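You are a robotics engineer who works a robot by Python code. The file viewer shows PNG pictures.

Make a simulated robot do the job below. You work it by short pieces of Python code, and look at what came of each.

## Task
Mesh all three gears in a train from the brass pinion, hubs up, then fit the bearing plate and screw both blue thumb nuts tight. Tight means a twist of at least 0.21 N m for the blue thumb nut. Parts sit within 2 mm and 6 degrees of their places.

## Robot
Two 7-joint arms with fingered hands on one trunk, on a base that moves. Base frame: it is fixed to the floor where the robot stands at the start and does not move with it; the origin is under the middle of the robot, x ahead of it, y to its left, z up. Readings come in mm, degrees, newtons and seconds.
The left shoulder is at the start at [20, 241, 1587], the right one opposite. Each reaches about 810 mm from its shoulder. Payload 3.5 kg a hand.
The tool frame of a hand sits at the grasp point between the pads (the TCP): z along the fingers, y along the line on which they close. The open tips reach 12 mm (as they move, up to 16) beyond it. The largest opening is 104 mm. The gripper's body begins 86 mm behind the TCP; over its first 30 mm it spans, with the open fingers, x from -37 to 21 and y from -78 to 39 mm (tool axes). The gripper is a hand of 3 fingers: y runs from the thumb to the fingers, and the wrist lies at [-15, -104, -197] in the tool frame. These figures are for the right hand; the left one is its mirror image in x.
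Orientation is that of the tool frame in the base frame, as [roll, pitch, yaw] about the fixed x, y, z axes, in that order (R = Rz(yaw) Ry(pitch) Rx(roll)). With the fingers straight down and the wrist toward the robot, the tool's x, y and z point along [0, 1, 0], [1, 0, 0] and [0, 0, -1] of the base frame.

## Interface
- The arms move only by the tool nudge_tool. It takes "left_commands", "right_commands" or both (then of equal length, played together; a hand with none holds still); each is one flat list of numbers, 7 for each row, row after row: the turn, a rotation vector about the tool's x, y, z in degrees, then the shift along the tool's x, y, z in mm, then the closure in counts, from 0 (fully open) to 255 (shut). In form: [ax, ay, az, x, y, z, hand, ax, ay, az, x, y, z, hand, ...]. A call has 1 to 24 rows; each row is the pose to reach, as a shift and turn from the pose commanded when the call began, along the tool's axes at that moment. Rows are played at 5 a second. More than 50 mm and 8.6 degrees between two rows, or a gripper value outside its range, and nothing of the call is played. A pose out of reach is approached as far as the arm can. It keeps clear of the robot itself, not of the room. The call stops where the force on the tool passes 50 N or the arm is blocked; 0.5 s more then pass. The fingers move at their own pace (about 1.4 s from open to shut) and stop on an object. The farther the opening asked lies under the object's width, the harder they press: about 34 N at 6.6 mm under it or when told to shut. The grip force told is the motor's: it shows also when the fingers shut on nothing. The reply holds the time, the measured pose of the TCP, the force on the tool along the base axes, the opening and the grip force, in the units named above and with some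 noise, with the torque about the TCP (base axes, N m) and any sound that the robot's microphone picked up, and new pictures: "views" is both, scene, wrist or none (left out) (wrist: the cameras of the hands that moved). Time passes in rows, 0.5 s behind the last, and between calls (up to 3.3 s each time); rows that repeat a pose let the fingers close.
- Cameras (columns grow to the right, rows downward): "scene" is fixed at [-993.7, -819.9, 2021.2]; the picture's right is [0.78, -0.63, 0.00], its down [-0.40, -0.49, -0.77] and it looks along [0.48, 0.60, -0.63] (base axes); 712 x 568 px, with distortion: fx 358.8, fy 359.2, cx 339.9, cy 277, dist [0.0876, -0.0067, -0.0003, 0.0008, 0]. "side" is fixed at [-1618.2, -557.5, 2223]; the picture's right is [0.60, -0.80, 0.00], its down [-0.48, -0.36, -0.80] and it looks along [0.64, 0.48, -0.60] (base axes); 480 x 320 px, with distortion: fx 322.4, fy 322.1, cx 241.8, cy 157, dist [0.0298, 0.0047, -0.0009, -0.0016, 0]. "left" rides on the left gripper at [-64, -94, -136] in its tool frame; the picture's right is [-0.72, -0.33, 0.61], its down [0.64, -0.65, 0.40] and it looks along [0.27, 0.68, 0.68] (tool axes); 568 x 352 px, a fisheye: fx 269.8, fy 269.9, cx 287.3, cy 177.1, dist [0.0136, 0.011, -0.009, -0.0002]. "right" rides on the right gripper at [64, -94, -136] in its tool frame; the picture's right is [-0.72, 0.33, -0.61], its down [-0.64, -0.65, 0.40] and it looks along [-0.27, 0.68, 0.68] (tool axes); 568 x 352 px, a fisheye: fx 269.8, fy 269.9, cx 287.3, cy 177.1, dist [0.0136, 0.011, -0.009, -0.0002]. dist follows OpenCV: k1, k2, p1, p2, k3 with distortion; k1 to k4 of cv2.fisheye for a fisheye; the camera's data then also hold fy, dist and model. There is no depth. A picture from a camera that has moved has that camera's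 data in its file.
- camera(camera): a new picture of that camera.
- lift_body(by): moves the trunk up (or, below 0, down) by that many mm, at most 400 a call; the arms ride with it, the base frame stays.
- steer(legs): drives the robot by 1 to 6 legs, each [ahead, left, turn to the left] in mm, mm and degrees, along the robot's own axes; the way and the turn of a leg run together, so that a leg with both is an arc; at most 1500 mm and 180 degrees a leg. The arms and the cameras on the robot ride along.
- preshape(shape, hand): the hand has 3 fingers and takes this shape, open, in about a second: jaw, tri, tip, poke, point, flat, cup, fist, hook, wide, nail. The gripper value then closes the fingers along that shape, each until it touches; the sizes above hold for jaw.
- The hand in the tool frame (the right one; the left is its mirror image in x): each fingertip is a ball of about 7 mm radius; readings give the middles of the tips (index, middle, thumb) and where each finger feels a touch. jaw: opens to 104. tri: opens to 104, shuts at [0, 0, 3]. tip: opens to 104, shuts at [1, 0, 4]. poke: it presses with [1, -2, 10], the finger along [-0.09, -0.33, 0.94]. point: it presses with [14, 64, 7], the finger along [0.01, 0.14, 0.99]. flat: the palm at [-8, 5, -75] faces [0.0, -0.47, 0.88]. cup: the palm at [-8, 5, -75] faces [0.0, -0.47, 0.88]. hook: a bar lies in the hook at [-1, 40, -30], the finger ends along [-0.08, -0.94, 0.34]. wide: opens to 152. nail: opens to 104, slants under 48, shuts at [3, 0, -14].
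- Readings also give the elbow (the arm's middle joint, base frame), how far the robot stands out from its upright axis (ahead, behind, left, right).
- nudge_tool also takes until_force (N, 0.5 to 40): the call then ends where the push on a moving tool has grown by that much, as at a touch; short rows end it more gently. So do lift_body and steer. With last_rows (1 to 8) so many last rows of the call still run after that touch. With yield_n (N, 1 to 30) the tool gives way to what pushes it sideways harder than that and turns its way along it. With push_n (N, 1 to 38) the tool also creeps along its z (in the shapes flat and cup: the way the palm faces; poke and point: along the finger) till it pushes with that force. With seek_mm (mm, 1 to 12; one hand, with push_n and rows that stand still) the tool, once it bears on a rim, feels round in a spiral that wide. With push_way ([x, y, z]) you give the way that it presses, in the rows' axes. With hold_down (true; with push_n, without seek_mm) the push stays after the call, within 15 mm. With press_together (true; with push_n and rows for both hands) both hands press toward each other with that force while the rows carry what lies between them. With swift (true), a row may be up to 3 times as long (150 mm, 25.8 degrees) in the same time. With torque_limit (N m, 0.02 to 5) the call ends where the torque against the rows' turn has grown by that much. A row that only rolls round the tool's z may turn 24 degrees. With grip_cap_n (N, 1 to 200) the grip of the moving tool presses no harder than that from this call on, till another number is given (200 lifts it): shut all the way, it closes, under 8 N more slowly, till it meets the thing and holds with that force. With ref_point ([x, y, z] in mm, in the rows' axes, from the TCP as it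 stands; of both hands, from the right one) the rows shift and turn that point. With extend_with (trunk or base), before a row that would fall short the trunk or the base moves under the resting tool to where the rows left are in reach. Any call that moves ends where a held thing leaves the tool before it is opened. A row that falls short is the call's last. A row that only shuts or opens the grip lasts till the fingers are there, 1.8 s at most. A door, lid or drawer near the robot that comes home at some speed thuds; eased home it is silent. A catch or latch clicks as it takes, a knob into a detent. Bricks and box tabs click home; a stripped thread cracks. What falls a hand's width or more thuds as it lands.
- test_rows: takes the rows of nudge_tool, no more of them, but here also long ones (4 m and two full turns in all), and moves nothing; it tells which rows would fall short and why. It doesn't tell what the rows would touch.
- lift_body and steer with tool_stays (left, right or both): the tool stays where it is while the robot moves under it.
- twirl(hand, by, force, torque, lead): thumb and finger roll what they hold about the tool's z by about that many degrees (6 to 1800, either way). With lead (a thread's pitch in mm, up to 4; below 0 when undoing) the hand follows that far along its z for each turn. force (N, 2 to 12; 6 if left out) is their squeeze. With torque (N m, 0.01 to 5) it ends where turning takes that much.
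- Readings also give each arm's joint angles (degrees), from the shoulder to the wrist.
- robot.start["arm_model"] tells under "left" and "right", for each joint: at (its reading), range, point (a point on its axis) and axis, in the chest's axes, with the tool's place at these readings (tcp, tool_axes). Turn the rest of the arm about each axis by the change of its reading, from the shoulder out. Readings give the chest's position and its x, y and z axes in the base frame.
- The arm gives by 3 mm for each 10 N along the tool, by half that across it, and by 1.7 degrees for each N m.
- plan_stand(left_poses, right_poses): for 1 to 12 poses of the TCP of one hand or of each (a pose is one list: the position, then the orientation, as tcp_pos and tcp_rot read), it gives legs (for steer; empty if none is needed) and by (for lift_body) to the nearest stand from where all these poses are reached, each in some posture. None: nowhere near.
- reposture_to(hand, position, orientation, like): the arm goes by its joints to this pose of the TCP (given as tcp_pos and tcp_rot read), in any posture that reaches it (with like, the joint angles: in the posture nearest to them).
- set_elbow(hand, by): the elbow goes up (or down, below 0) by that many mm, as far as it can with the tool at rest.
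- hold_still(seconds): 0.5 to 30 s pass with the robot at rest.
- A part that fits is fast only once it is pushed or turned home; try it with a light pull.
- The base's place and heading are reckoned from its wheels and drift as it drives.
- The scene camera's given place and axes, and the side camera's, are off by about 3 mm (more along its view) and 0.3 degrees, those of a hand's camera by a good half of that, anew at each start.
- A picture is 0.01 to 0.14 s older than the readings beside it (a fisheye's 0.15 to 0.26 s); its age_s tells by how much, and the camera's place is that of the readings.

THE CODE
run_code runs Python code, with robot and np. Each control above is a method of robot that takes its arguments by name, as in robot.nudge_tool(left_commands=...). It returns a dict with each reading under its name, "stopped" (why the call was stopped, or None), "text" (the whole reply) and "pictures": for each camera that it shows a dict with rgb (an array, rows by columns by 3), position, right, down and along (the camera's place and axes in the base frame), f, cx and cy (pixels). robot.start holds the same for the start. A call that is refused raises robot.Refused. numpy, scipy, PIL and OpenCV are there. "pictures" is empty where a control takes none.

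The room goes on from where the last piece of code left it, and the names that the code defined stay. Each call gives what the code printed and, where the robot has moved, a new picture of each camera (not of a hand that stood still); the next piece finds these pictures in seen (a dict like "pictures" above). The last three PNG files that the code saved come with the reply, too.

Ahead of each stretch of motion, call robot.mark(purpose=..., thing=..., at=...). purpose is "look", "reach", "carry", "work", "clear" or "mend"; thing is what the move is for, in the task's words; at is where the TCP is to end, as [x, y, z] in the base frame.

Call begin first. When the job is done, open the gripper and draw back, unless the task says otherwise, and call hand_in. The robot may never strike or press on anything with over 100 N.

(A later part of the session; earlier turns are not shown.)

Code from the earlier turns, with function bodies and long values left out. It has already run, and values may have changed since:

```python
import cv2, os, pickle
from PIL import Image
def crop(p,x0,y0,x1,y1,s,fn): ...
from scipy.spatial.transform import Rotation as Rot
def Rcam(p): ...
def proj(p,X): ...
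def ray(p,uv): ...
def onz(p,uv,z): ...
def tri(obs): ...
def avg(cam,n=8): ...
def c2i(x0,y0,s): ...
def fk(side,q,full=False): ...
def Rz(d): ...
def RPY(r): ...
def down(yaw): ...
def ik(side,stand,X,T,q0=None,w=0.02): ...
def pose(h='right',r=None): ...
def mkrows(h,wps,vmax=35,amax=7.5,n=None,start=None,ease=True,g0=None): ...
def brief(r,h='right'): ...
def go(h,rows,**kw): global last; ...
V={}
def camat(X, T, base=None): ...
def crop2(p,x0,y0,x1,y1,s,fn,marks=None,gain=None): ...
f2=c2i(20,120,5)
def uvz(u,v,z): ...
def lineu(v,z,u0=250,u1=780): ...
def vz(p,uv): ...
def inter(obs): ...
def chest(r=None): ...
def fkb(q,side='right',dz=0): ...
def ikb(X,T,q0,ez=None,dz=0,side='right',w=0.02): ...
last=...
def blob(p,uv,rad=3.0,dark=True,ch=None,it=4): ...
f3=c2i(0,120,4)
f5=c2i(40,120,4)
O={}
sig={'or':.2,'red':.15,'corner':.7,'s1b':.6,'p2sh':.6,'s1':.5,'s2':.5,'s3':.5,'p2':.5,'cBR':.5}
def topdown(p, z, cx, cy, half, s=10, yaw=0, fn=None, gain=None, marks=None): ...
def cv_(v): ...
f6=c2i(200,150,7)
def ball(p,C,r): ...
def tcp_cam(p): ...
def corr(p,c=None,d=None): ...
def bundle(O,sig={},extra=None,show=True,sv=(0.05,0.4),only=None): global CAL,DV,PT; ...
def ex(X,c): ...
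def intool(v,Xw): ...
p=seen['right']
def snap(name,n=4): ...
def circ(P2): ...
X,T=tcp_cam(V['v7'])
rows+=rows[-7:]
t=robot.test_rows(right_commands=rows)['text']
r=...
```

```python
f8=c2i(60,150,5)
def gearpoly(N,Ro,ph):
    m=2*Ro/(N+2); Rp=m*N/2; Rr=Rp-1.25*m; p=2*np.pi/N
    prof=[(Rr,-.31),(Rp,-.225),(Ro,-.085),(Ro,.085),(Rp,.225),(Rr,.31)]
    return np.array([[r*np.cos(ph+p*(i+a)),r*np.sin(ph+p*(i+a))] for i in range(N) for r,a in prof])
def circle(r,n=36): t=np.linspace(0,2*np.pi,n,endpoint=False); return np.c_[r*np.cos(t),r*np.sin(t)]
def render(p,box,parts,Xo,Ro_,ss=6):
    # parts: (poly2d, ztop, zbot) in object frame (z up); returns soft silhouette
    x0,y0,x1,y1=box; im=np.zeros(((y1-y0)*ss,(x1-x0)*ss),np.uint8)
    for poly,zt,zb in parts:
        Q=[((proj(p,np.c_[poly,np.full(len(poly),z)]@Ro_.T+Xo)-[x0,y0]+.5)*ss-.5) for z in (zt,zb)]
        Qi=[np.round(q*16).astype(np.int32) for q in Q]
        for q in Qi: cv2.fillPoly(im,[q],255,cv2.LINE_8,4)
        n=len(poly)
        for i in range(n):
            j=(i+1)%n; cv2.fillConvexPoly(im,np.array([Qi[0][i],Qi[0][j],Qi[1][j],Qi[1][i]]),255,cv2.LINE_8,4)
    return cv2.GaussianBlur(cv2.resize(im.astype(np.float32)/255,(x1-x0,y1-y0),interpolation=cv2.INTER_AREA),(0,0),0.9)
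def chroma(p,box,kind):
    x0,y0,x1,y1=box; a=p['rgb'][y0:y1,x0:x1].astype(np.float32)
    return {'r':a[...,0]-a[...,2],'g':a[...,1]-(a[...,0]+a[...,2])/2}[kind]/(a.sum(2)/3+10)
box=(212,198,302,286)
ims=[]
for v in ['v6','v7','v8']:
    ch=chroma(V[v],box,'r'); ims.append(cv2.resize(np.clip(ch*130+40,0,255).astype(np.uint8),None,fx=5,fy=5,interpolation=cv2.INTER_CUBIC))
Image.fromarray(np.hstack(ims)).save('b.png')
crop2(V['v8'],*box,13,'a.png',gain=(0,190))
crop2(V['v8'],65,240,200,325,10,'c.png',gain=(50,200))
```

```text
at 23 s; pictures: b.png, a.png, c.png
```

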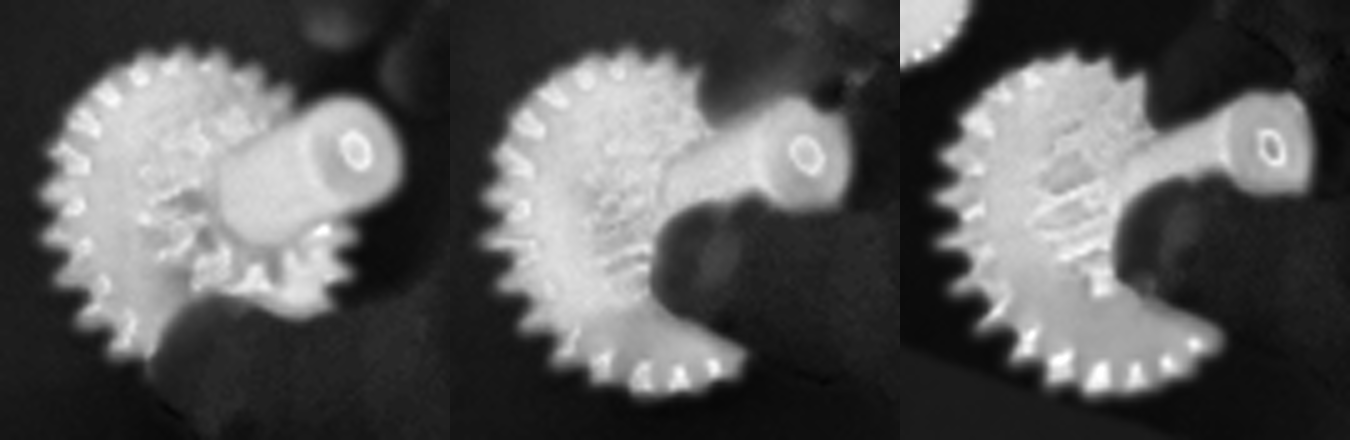

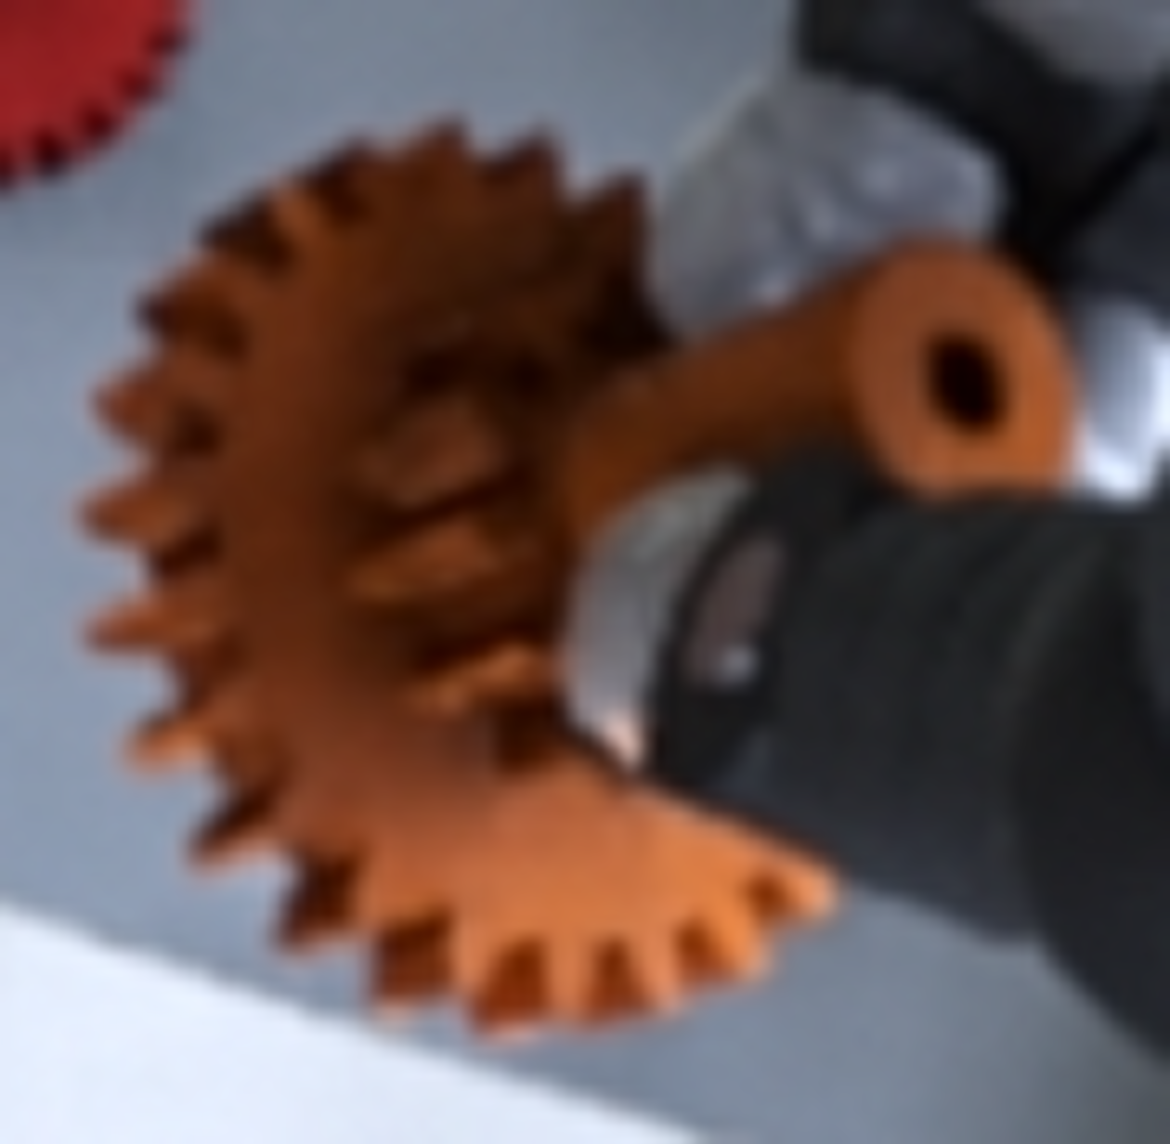

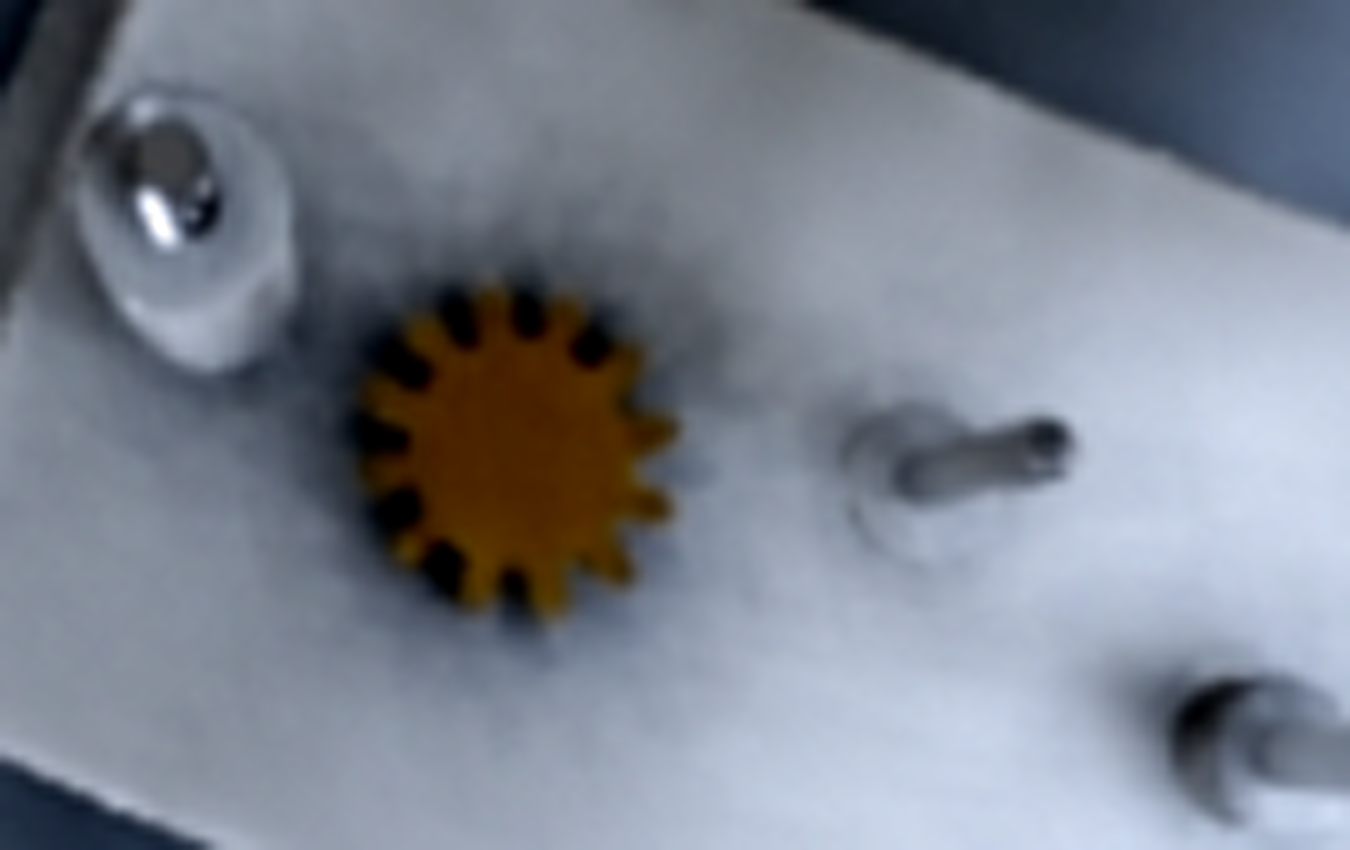

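```python
gc8=c2i(65,240,10)
O['red']['v7']=blob(V['v7'],(109.5,171.7),8.5,ch=0); O['red']['v8']=blob(V['v8'],f8(763,178),4.5,ch=0)
O['cBL']['v8']=f8(150,320);O['cBR']['v8']=f8(1087,692);O['drv']['v8']=f8(193,81)
O['s1']['v8']=gc8(1044,449);O['s1b']['v8']=gc8(920,478);O['s2']['v8']=f8(748,834);O['s3']['v8']=f8(968,838);O['p2']['v8']=f8(1215,886);O['p2sh']['v8']=f8(1152,885)
O['pin']={'v2':f2(453,545),'v8':gc8(517,452)}; O['p1']={'v2':f2(313,376),'v8':gc8(165,157)}
O['drv2']={'v2':f2(574,118),'v3':f3(258,453),'v5':f5(44,313),'v8':f8(443,125)}
sig.update(drv2=.5,pin=.4,p1=.5)
bundle(O,sig=sig,extra=ex)
def softmask(p,box,kind,lo,hi): return np.clip((chroma(p,box,kind)-lo)/(hi-lo),0,1)
def gparts(g,ph): return [(gearpoly(g['N'],g['Ro'],ph),-g['H']+g['t'],-g['H']),(circle(g['rh']),0,-g['H']+g['t'])]
def boxof(p,Xo,g,Ro_=np.eye(3),m=5):
    q=proj(p,np.r_[np.c_[circle(g['Ro']),np.full(36,-g['H'])],np.c_[circle(g['rh']),np.zeros(36)]]@Ro_.T+Xo)
    return (max(int(q[:,0].min()-m),0),max(int(q[:,1].min()-m),0),min(int(q[:,0].max()+m),568),min(int(q[:,1].max()+m),352))
def wmask(box,polys):
    x0,y0,x1,y1=box; w=np.ones((y1-y0,x1-x0),np.uint8)
    for pl in polys: cv2.fillPoly(w,[np.round(np.array(pl)-[x0,y0]).astype(np.int32)],0)
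    return w.astype(np.float32)
def lsq(f,x0,step,it=12):
    x=np.array(x0,float);step=np.array(step,float);r=f(x);lam=1e-3
    for i in range(it):
        J=np.stack([(f(x+np.eye(len(x))[k]*step[k])-f(x-np.eye(len(x))[k]*step[k]))/2 for k in range(len(x))],1)
        A=J.T@J
        for tr in range(5):
            d=-np.linalg.solve(A+lam*np.diag(np.diag(A))+1e-9*np.eye(len(x)),J.T@r)*step; rn=f(x+d)
            if rn@rn<r@r: break
            lam*=8
        else: break
        done=(r@r-rn@rn)<1e-3*(r@r); x=x+d;r=rn;lam/=4
        if done: break
    return x,float(r@r)
g=dict(N=24,Ro=26,H=41,t=8,rh=7.7)
vs=['v3','v5','v6']; occ={'v6':[[(238,268),(246,254),(262,254),(285,256),(300,240),(310,300),(238,300)]]}
D={v:(cv_(v),boxof(cv_(v),PT['or'],g)) for v in vs}
D={v:(p,b,softmask(p,b,'r',0.1,1.0),wmask(b,occ.get(v,[]))) for v,(p,b) in D.items()}
def fo(x,N):
    gg=dict(N=N,Ro=x[0],H=x[1],t=x[2],rh=x[3])
    return np.concatenate([((render(p,b,gparts(gg,x[4]),PT['or'],np.eye(3))-m)*w).ravel() for p,b,m,w in D.values()])
for N in (23,24,25,26):
    ph=min(np.linspace(0,2*np.pi/N,8,endpoint=False),key=lambda a:(fo([26,41,8,7.7,a],N)**2).sum())
    x,cst=lsq(lambda x:fo(x,N),[26,41,8,7.7,ph],[.2,.3,.4,.2,.01],6); print(N,np.round(x,2),round(cst,1))
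```

```text
cal [-0.048 -0.039  0.373 -0.135 -1.529  0.343  0.44   0.117 -0.741 -0.002] sd [0.15 0.15 0.15 0.54 0.52 1.24 0.66 0.74 0.74 0.  ] cost 46.1
{'v1': [0.1, 0.0, 0.1], 'v2': [-1.6, 0.0, 0.1], 'v3': [0.1, -0.2, -0.0], 'v4': [0.0, -0.2, 0.0], 'v5': [0.0, 0.7, -1.1], 'v6': [-0.1, 0.0, 1.0], 'v7': [0.1, 0.0, 0.0], 'v8': [0.7, -0.2, -0.3]}
or [ 780.8 -489.   839.8] [0.8 0.9 1.5] [[-0.1, 0.0], [0.0, -0.1], [0.0, -0.0], [0.0, 0.1], [-0.3, 0.1], [0.2, -0.1]]
red [ 782.7 -379.9  819.5] [0.9 0.8 1.5] [[-0.2, 0.0], [0.0, -0.0], [0.0, -0.0], [0.1, -0.1], [-0.1, 0.0], [0.0, -0.0], [0.2, 0.1]]
cBR [ 696.8 -491.7  850.4] [0.7 1.  1.8] [[0.3, -0.2], [-0.3, -0.3], [0.0, -0.1], [-0.3, 0.1], [0.5, 0.6]]
cBL [ 663.5 -288.2  849.1] [1.1 0.9 2. ] [[-0.6, 0.3], [0.1, 0.2], [0.4, -0.5]]
s1 [ 639.5 -372.4  898. ] [0.9 0.7 1.7] [[0.0, -0.1], [0.2, 0.1], [-0.2, -0.0]]
s2 [ 631.5 -410.4  897.6] [0.9 0.9 1.8] [[0.2, 0.1], [0.6, 0.1], [-0.6, -0.1]]
s3 [ 645.8 -446.6  897.8] [0.9 1.1 1.9] [[0.2, -0.2], [0.7, 0.1], [-0.6, -0.0]]
p2 [ 651.7 -488.2  911.8] [1.  1.4 2. ] [[0.4, -0.0], [0.5, 0.2], [-0.7, -0.1]]
s1b [ 639.6 -372.5  850.5] [1.  0.8 2.1] [[0.0, 0.2], [0.2, -0.1], [-0.3, -0.0]]
p2sh [ 651.1 -487.1  896.4] [1.  1.5 2.2] [[0.1, 0.3], [0.2, -0.4], [-0.3, 0.1]]
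corner [ 875.8 -562.1  798.3] [2.7 2.7 4.2] [[-0.1, -0.3], [0.1, 0.1], [0.0, 0.1]]
h1 [ 508.1 -324.4  820.4] [1.  0.8 1.8] [[0.0, -0.0], [0.0, 0.0]]
drv [ 721.1 -257.2  811.5] [1.3 1.  1.8] [[-0.1, -0.1], [-0.7, 0.1], [-0.1, 0.2], [0.9, -0.2]]
pin [ 622.6 -340.3  858.6] [1.  0.7 3.2] [[0.0, -0.0], [-0.0, 0.0]]
p1 [ 622.1 -309.9  911.8] [1.  0.8 2.9] [[-0.0, -0.0], [0.0, 0.0]]
drv2 [ 749.2 -308.4  811.6] [1.2 1.  2.2] [[-0.3, 0.1], [0.1, 0.2], [0.1, 0.1], [0.1, -0.5]]
23 [2.509e+01 4.234e+01 8.790e+00 7.290e+00 4.000e-02] 111.1
24 [25.31 41.54  7.65  7.35  0.12] 61.8
25 [25.   41.73  8.92  7.28  0.19] 93.3
26 [2.567e+01 4.022e+01 5.340e+00 7.330e+00 3.000e-02] 90.5
at 23 s; pictures: none, as the robot has not moved
```

```python
G={'or':dict(N=24,Ro=25.35,H=41.5,t=7.7,rh=7.35,k='r',lo=.1,hi=1.0)}
def toolcam(v):
    # camera in a frame that is the tool frame turned upright: (x, -y, -z) so that z is up
    X,T=tcp_cam(V[v]); p=corr(V[v]); F=T@np.diag([1,-1,-1.]); q=dict(p)
    q['position']=F.T@(p['position']-X); q['right'],q['down'],q['along']=Rcam(p)@F
    return q
def fit_inhand(v,g,bore,occ,touch=None,x0=None,fn='a.png',wt=1.5):
    p=toolcam(v); x0=np.array([0,0,7,0,0,0.] if x0 is None else x0,float)
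    b=boxof(p,x0[:3],g,m=9); m=softmask(p,b,g['k'],g['lo'],g['hi']); w=wmask(b,occ)
    def Rr(x): return Rot.from_rotvec(np.radians([x[3],x[4],0])).as_matrix()
    def f(x):
        e=[((render(p,b,gparts(g,x[5]),x[:3],Rr(x))-m)*w).ravel(),(proj(p,x[:3])[0]-bore)*5]
        if touch is not None:
            a=Rr(x)[:,2]; c=x[:3]+a*(-touch[2]-x[2])/a[2]; e.append((c[:2]-[touch[0],-touch[1]])*wt)
        return np.concatenate(e)
    res=[]
    for ph in np.linspace(0,2*np.pi/g['N'],3,endpoint=False):
        x=x0.copy();x[5]=ph; res.append(lsq(f,x,[.2,.2,.3,.5,.5,.01],10))
    x,cst=min(res,key=lambda a:a[1]); R_=Rr(x); F=np.diag([1,-1,-1.])
    top=F@x[:3]; ax=F@R_[:,2]; bot=top-ax*g['H']
    print(v,'cost',[round(a[1],1) for a in res],'top',np.round(top,2),'bottom',np.round(bot,2),'tilt',np.round(x[3:5],1),'phase',round(np.degrees(x[5]),1))
    mk=[]
    for poly,zt,zb in gparts(g,x[5]):
        q=np.vstack([poly,poly[:1]]); mk.append(proj(p,np.c_[q,np.full(len(q),zt)]@R_.T+x[:3]))
    crop2(p,*b,10,fn,marks=mk+[np.array(o+o[:1],float) for o in occ],gain=(0,190))
    return dict(top=top,ax=ax,bot=bot,R=F@R_,ph=x[5],x=x)
occ8=[[(254,250),(255,236),(266,230),(278,226),(284,234),(310,234),(310,285),(278,268)],[(259,190),(259,226),(264,229),(280,220),(296,220),(296,240),(310,240),(310,190)],[(205,190),(232,190),(228,206),(215,215),(205,215)]]
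tc=circ(last['right_touch'])[0]; print(tc)
b8=blob(V['v8'],c2i(212,198,13)(964,382),5,ch=0)
H8=fit_inhand('v8',G['or'],b8,occ8,touch=[tc[0],tc[1],3.9])
H8b=fit_inhand('v8',G['or'],b8,occ8,touch=None,x0=H8['x'],fn='c.png')
occ7=[[(251,256),(251,242),(262,235),(276,232),(284,237),(310,237),(310,285),(272,272)],[(259,190),(259,226),(264,229),(280,220),(296,220),(296,240),(310,240),(310,190)]]
H7=fit_inhand('v7',G['or'],blob(V['v7'],f6(583,553),5,ch=0),occ7,touch=[-.3,0,3.6],fn='b.png')
```

```text
[0.5127577  0.39633169]
v8 cost [44.5, 44.6, 44.5] top [-1.57  1.78 -8.39] bottom [-0.16 -0.9  32.99] tilt [ 3.7 -2. ] phase 12.6
v8 cost [30.2, 30.2, 30.3] top [-2.89  3.61 -5.95] bottom [-0.7  -0.08 35.33] tilt [ 5.1 -3. ] phase -2.3
v7 cost [15.4, 15.4, 15.3] top [-0.5  -0.19 -7.79] bottom [-0.22 -0.26 33.71] tilt [ 0.1 -0.4] phase 12.2
at 23 s; pictures: a.png, c.png, b.png
```

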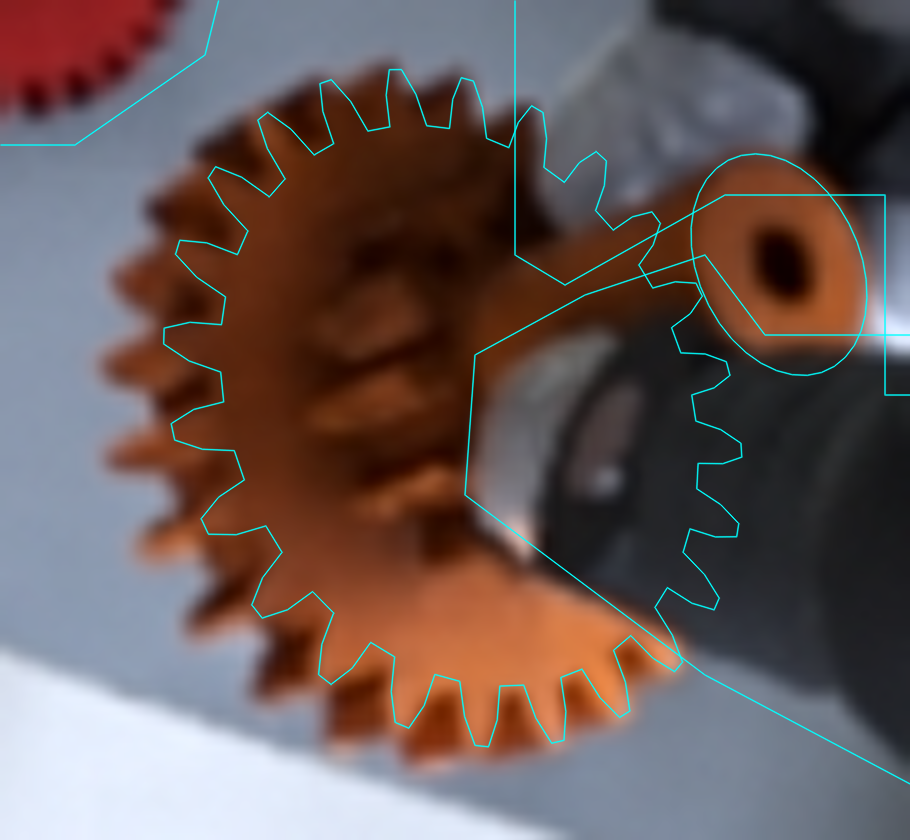

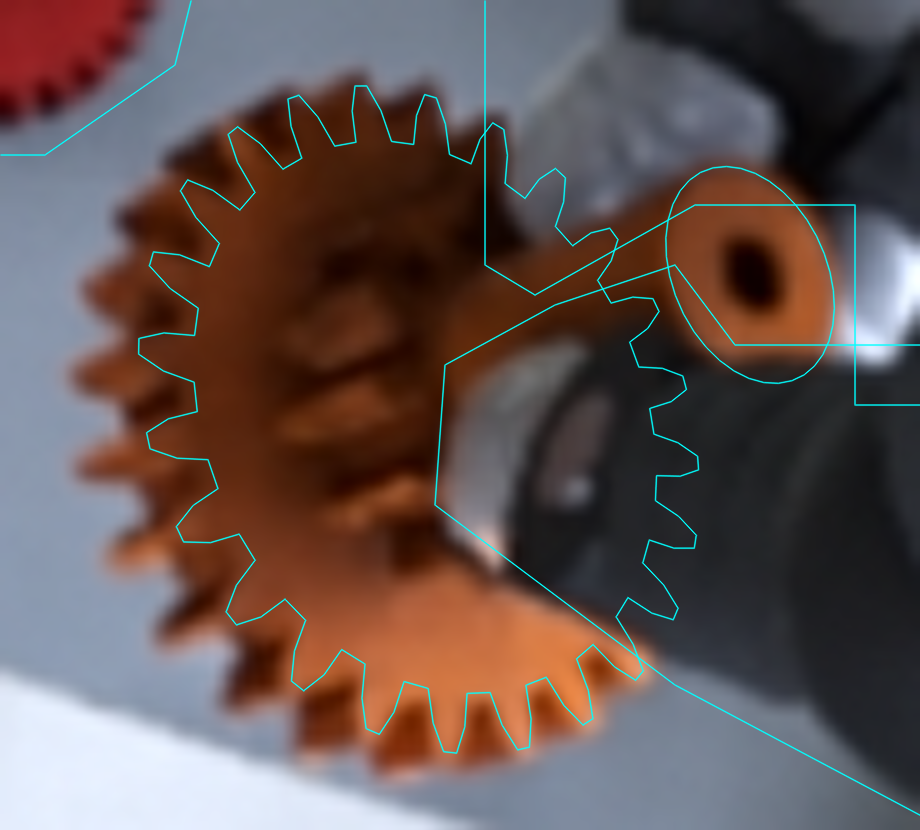

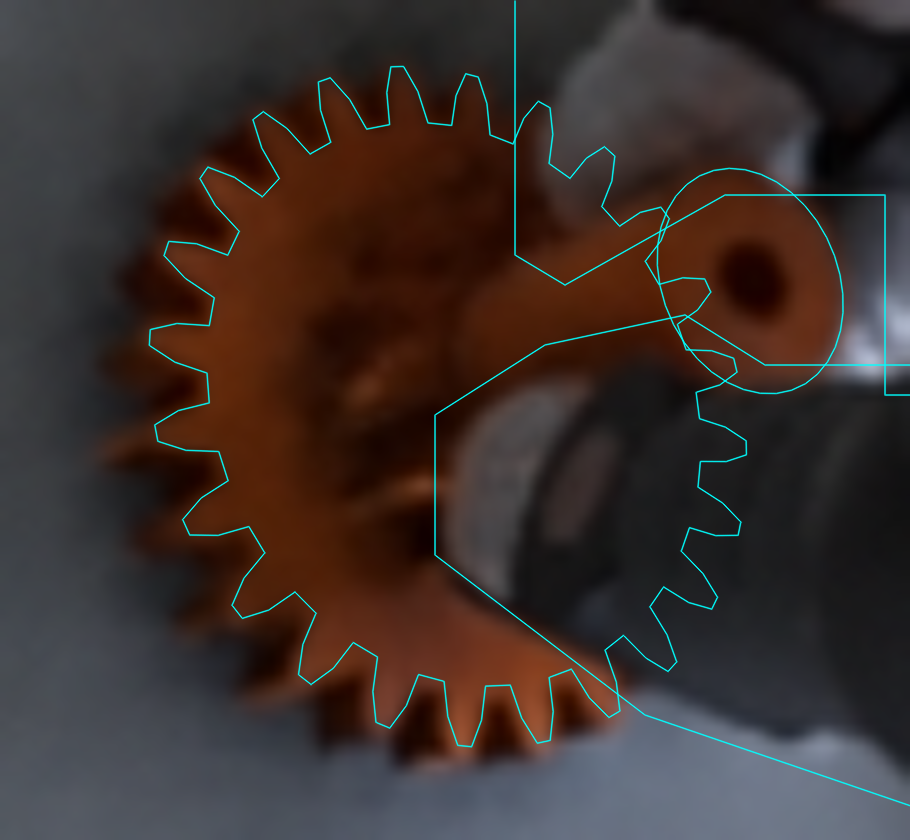

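```python
def phase_of(p,C,N,r0,r1,fun):
    t=np.linspace(0,2*np.pi,360,endpoint=False); z=0
    for r in np.linspace(r0,r1,4):
        uv=proj(p,np.array(C)+np.c_[r*np.cos(t),r*np.sin(t),0*t]).astype(np.float32)
        a=cv2.remap(p['rgb'].astype(np.float32),uv[None,:,0],uv[None,:,1],cv2.INTER_CUBIC)[0]
        s=fun(a); z+=((s-s.mean())*np.exp(1j*N*t)).mean()
    return np.degrees(np.angle(z))/N%(360/N),abs(z)
fy_=lambda a:a[:,0]-a[:,2]
for v in ('v2','v8'):
    C=onz(cv_(v),O['pin'][v],860); print(v,np.round(C,1),[np.round(phase_of(cv_(v),C,N,11,13,fy_),1) for N in (12,13)])
def mesh_phase(Ca,pa,Na,Cb,Nb):
    th=np.degrees(np.arctan2(Cb[1]-Ca[1],Cb[0]-Ca[0])); fa_=(pa-th)/(360/Na)
    return (th+180+(0.5-fa_)*360/Nb)%(360/Nb)
def upright(H,yaw):
    T0=down(yaw); a=T0@H['ax']; k=np.cross(a,[0,0,1.]); return Rot.from_rotvec(k/np.linalg.norm(k)*np.arcsin(np.linalg.norm(k))).as_matrix()@T0
def gphase(H,T,N):
    d=T@H['R']@[np.cos(H['ph']),np.sin(H['ph']),0]; return np.degrees(np.arctan2(d[1],d[0]))%(360/N)
def yaw_for(H,N,want,near):
    e=(want-gphase(H,upright(H,near),N)+180/N)%(360/N)-180/N; return near+e
Ho=fit_inhand('v8',G['or'],b8,occ8,touch=[tc[0],tc[1],3.9],wt=1.0,x0=H8['x'])
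pinC=onz(cv_('v8'),O['pin']['v8'],860); pph=phase_of(cv_('v8'),pinC,12,11,13,fy_)[0]
want=mesh_phase(pinC,pph,12,PT['s1'],24); yw=yaw_for(Ho,24,want,87); print('want',want,'yaw',yw)
T=upright(Ho,yw); Xb=PT['s1']+[18,-13,20]; Xt=Xb-T@Ho['bot']; print(Xt,Rot.from_matrix(T).as_euler('xyz',degrees=True))
rows=mkrows('right',[(Xt,T,255)],vmax=14,start=tcp_cam(V['v8'])); rows+=rows[-7:]
t=robot.test_rows(right_commands=rows)['text']; print(len(rows)//7,t)
if 'every row' in t:
    robot.mark(purpose='carry',thing='orange gear',at=Xt.tolist())
    r=go('right',rows); snap('v9')
    crop2(V['v9'],120,180,320,340,7,'a.png',marks=[proj(cv_('v9'),PT[k]) for k in ['s1','s2','s3','s1b','pin']])
```

```text
v2 [ 622.2 -340.3  860. ] [array([ 9. , 27.7]), array([10.4, 10.4])]
v8 [ 622.5 -340.3  860. ] [array([ 9.5, 44.8]), array([1.2, 7. ])]
v8 cost [39.0, 39.1, 38.9] top [-1.99  2.34 -7.65] bottom [-0.29 -0.7  33.71] tilt [ 4.2 -2.4] phase 12.6
want 14.440743159887873 yaw 91.83326240784942
[ 655.63443215 -383.79669673  951.64775306] [175.80335814   2.3550152   91.74696489]
6 every row is in reach
right fingertips at the last pose, as now bent (base frame): [[667.0, -378.0, 949.0], [662.0, -395.0, 949.0], [646.0, -384.0, 949.0]]
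stopped: None | t 24.0
  tcp_pos [657.5, -384.5, 951.6];  tcp_rot [176.1, 2.4, 91.6];  contact_force [0.8, 1.4, 0.2];  moment [0.03, -0.02, -0.01];  opening 3.7;  finger_force 20.5;  fingertips [[6.0, 10.3, 4.3], [-10.2, 5.0, 4.3], [-0.2, -10.3, 1.9]];  joint angles [-34.8, 47.7, 33.9, 115.2, 36.4, -56.6, 27.1];  elbow [275.6, -487.8, 1144.0];
  > right_touch: [[3.0, 7.3, 3.7], [-6.9, 2.2, 3.1], [-0.6, -6.4, 3.0]]
  > right joints allow a turn about the tool's z of: [230.0, -200.0]
v9 tcp by camera [ 656.6 -383.6  951.8] [176.03   2.34  91.59]
at 24 s; pictures: scene, right, side, a.png
```

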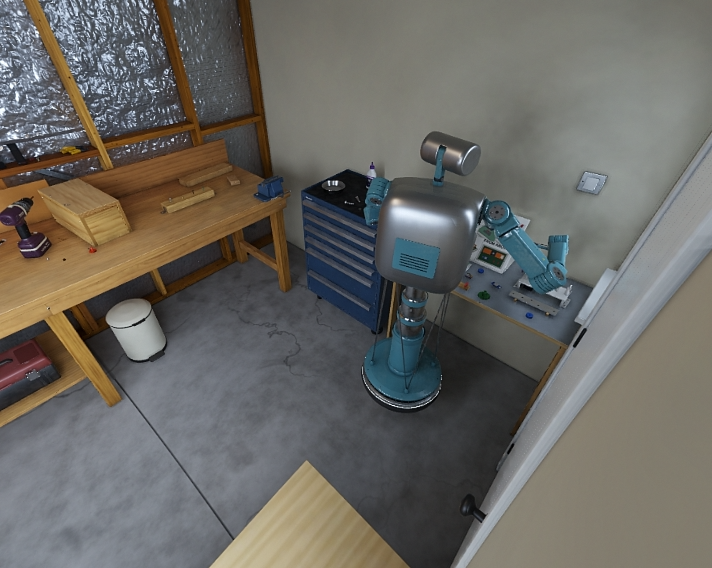

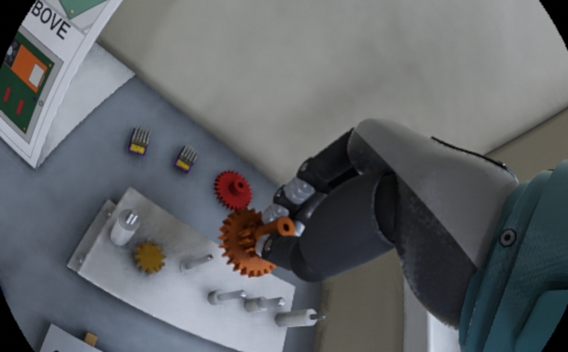

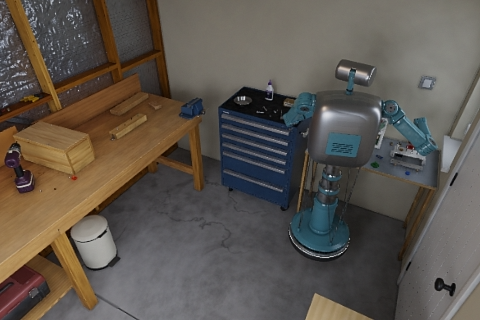

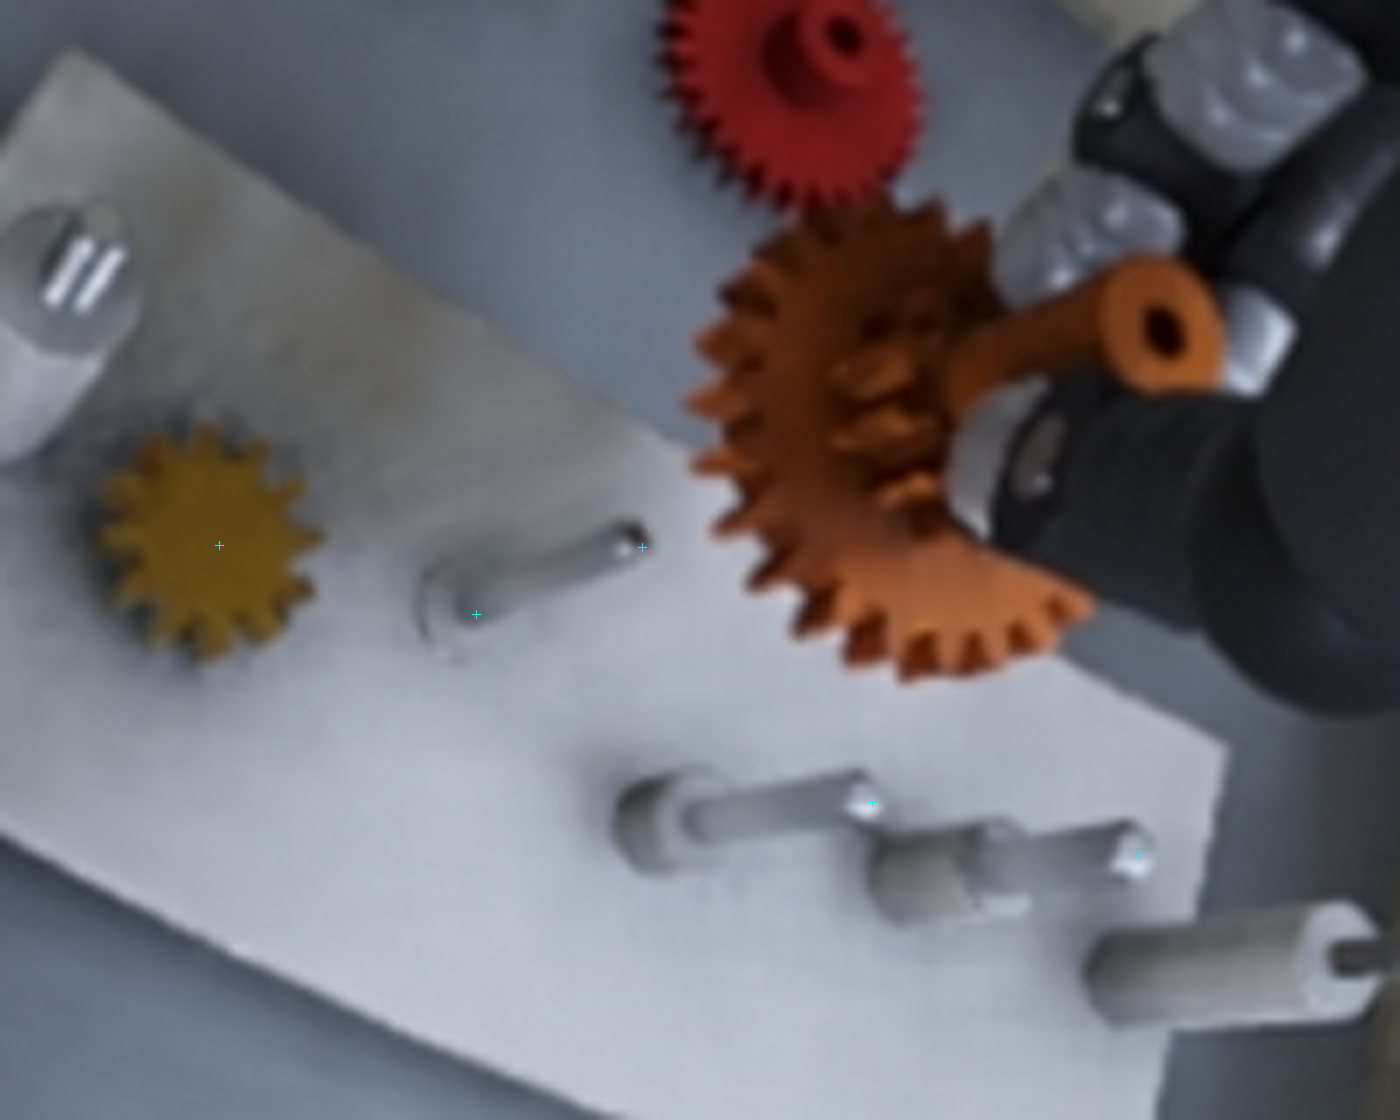

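```python
f9=c2i(120,180,7)
O['red']['v9']=blob(V['v9'],f9(845,35),4,ch=0); O['cBL']['v9']=f9(72,45);O['cBR']['v9']=f9(1230,745)
O['s1']['v9']=f9(630,540);O['s1b']['v9']=f9(476,604);O['s2']['v9']=f9(861,796);O['s3']['v9']=f9(1131,852);O['pin']['v9']=f9(212,538);O['p1']['v9']=f9(103,222);O['p2sh']['v9']=f9(1342,957)
bundle(O,sig=sig,extra=ex,sv=(0.07,0.8),only=['s1','s1b','s2','s3','pin','p1','p2','p2sh','red','or','cBR','cBL'])
def toolpt(v,Xw):
    # a world point in the tool frame of view v, with that view's own pose correction
    p=cv_(v); c=Rcam(p)@(np.array(Xw)-p['position']); p0=corr(V[v]); X,T=tcp_cam(V[v])
    return T.T@(Rcam(p0).T@c+p0['position']-X)
def truepose(v):
    p=cv_(v);p0=corr(V[v]);X,T=tcp_cam(V[v]); Q=Rcam(p).T@Rcam(p0); return p['position']+Q@(X-p0['position']),Q@T
occ9=occ8[:2]+[[(205,190),(255,190),(250,211),(225,214),(205,200)]]
H9=fit_inhand('v9',G['or'],blob(V['v9'],f9(1163,328),5,ch=0),occ9,touch=[0.1,0.4,3.6],wt=1.0,x0=Ho['x'])
X,T=truepose('v9'); print('true pose',X,'gear bottom',X+T@H9['bot'],'axis',T@H9['ax'],'s1',PT['s1'])
```

```text
cal [-2.30e-02 -4.10e-02  2.32e-01 -1.26e-01 -1.41e+00  2.65e-01  1.46e-01
  7.00e-02 -3.79e-01 -1.00e-03] sd [0.15 0.16 0.17 0.61 0.6  1.24 0.76 0.77 0.76 0.  ] cost 34.1
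{'v1': [0.1, 0.2, 0.2], 'v2': [-1.9, 0.0, 0.3], 'v3': [0.0, -0.3, -0.1], 'v4': [-0.1, -0.3, 0.1], 'v5': [0.2, 0.9, -1.6], 'v6': [-0.0, 0.3, 1.1], 'v7': [0.2, 0.3, 0.1], 'v8': [0.7, -0.1, -0.5], 'v9': [0.1, -0.9, 0.1]}
or [ 781.  -488.8  839.7] [0.9 1.  1.6] [[-0.1, -0.0], [0.0, -0.1], [0.1, 0.0], [0.0, 0.1], [-0.1, 0.1], [0.1, -0.1]]
red [ 783.  -379.4  819.6] [1.  0.9 1.6] [[-0.2, -0.0], [-0.0, -0.0], [-0.0, -0.0], [0.1, -0.1], [-0.0, 0.0], [-0.0, -0.0], [0.1, 0.0], [0.0, 0.1]]
cBR [ 696.9 -491.6  849.6] [0.8 1.  1.7] [[0.1, -0.1], [-0.3, -0.3], [0.0, -0.1], [-0.2, 0.1], [0.5, 0.6], [0.0, -0.0]]
cBL [ 664.  -287.3  847.8] [1.1 1.  1.8] [[-0.6, 0.4], [0.1, 0.1], [0.2, -0.3], [0.2, -0.1]]
s1 [ 639.5 -372.   897.6] [1.  0.8 1.7] [[-0.1, -0.1], [0.2, 0.0], [-0.2, 0.1], [0.2, -0.1]]
s2 [ 631.5 -410.1  897.2] [0.9 0.9 1.7] [[0.1, 0.1], [0.5, 0.0], [-0.6, -0.0], [0.1, -0.0]]
s3 [ 645.7 -446.4  897.5] [1.  1.1 1.8] [[0.1, -0.1], [0.6, 0.2], [-0.4, 0.2], [-0.1, -0.3]]
p2 [ 651.5 -488.1  911.4] [1.  1.4 2. ] [[0.4, -0.0], [0.4, 0.2], [-0.6, -0.1]]
s1b [ 639.8 -372.1  850.9] [1.1 0.9 2.2] [[0.4, 0.1], [0.4, -0.4], [0.0, -0.1], [-0.7, 0.3]]
p2sh [ 651.1 -487.1  895.6] [1.1 1.5 2.1] [[-0.1, 0.4], [0.0, -0.3], [-0.2, 0.1], [0.2, 0.0]]
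pin [ 622.8 -339.8  858.4] [1.  0.8 2.4] [[0.1, -0.1], [0.0, 0.1], [-0.1, -0.0]]
p1 [ 622.3 -309.4  911.1] [1.  0.8 2. ] [[0.1, -0.0], [-0.0, 0.1], [-0.1, -0.0]]
v9 cost [46.6, 46.6, 46.6] top [-1.7   1.98 -8.13] bottom [ 0.05 -0.52 33.26] tilt [ 3.5 -2.4] phase 12.9
true pose [ 656.5593014  -384.72021028  951.90469742] gear bottom [ 658.3626789  -386.00118961  918.71847309] axis [-8.49756278e-03 -8.94117957e-04  9.99963495e-01] s1 [ 639.52263399 -372.02338427  897.64795404]
at 24 s; pictures: a.png
```

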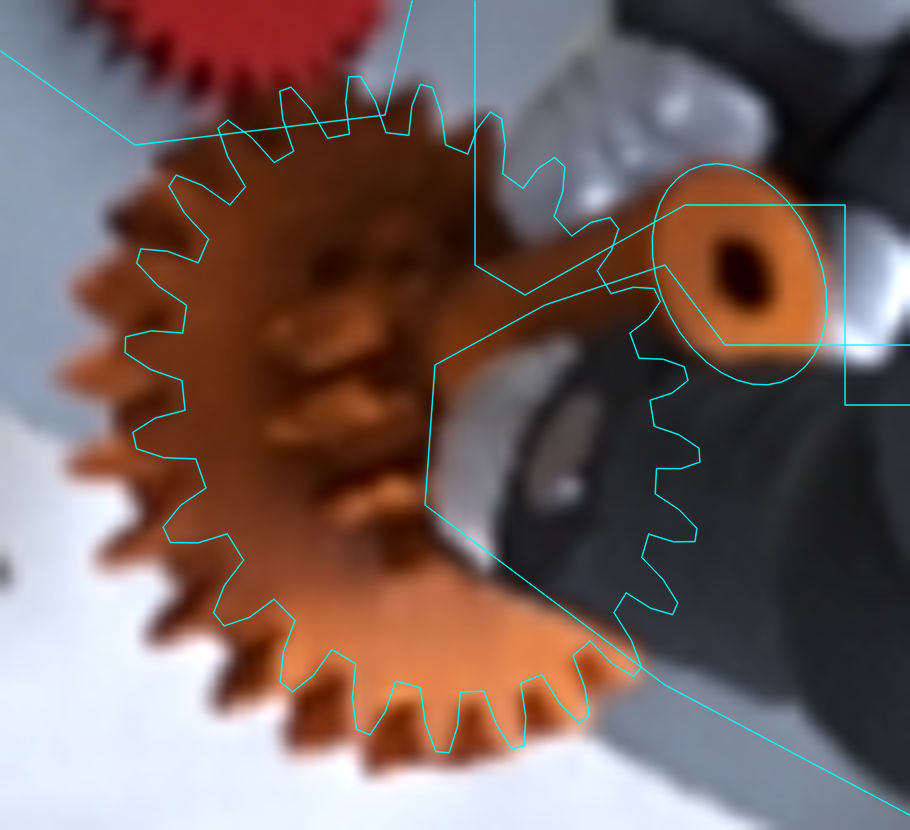

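```python
def rowsto(start,poses,g):
    X0,T0=start; rows=[]
    for i,(X,T) in enumerate(poses):
        gi=g[i] if hasattr(g,'__len__') else g
        rows+=list(np.degrees(Rot.from_matrix(T0.T@T).as_rotvec()))+list(T0.T@(np.array(X)-X0))+[gi]
    return [float(a) for a in rows]
st=truepose('v9'); Hh=dict(H9); Hh['bot']=(H9['bot']+Ho['bot'])/2; Hh['ax']=(H9['ax']+Ho['ax'])/2
T=upright(Hh,91.7); s1=PT['s1'].copy(); b0=st[0]+st[1]@Hh['bot']
path=[b0+(np.r_[s1[:2],906]-b0)*np.array([a,a,c]) for a,c in [(.17,.12),(.37,.28),(.56,.44),(.74,.6),(.9,.78),(1,1)]]
path+=[np.r_[s1[:2],z] for z in (903,901,899,897,895,892,888,883,878,873,868,864,861,858,855.5,853,851,849)]
rows=rowsto(st,[(b-T@Hh['bot'],T) for b in path],255); print(len(path))
robot.mark(purpose='carry',thing='orange gear',at=(np.r_[s1[:2],851]-T@Hh['bot']).tolist())
r=go('right',rows,until_force=3.5); snap('v10')
X,T_=tcp_cam(V['v10']); print('gear bottom',X+T_@Hh['bot'])
crop2(V['v10'],150,160,330,320,7,'a.png',marks=[proj(cv_('v10'),PT[k]) for k in ['s1','s2','s3','s1b','pin']])
```

```text
24
stopped: stopped in row 12 (right hand): the force on the tool changed by as much as was asked; the commanded pose now lies on the row's line, as far along as the tool got | t 26.9
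  tcp_pos [637.5, -369.1, 932.7];  tcp_rot [176.1, 2.4, 91.6];  contact_force [0.0, -0.4, 0.5];  moment [0.01, -0.01, -0.03];  opening 3.9;  finger_force 20.1;  fingertips [[7.4, 9.0, 3.1], [-9.5, 3.4, 3.0], [-0.1, -11.6, 1.8]];  joint angles [-35.1, 43.7, 31.0, 117.9, 31.2, -56.1, 28.8];  elbow [257.4, -479.7, 1127.8];
  > right_touch: [[4.0, 6.3, 4.2], [-6.7, 2.1, 4.1], [-1.3, -6.8, 3.0]]
  > right joints allow a turn about the tool's z of: [240.0, -200.0]
  > stopped in row 12 (right hand): the force on the tool changed by as much as was asked; the commanded pose now lies on the row's line, as far along as the tool got
v10 tcp by camera [ 636.7 -368.5  932. ] [176.1    2.37  91.48]
gear bottom [ 638.41138423 -369.968004    898.57043309]
at 27 s; pictures: scene, right, side, a.png
```

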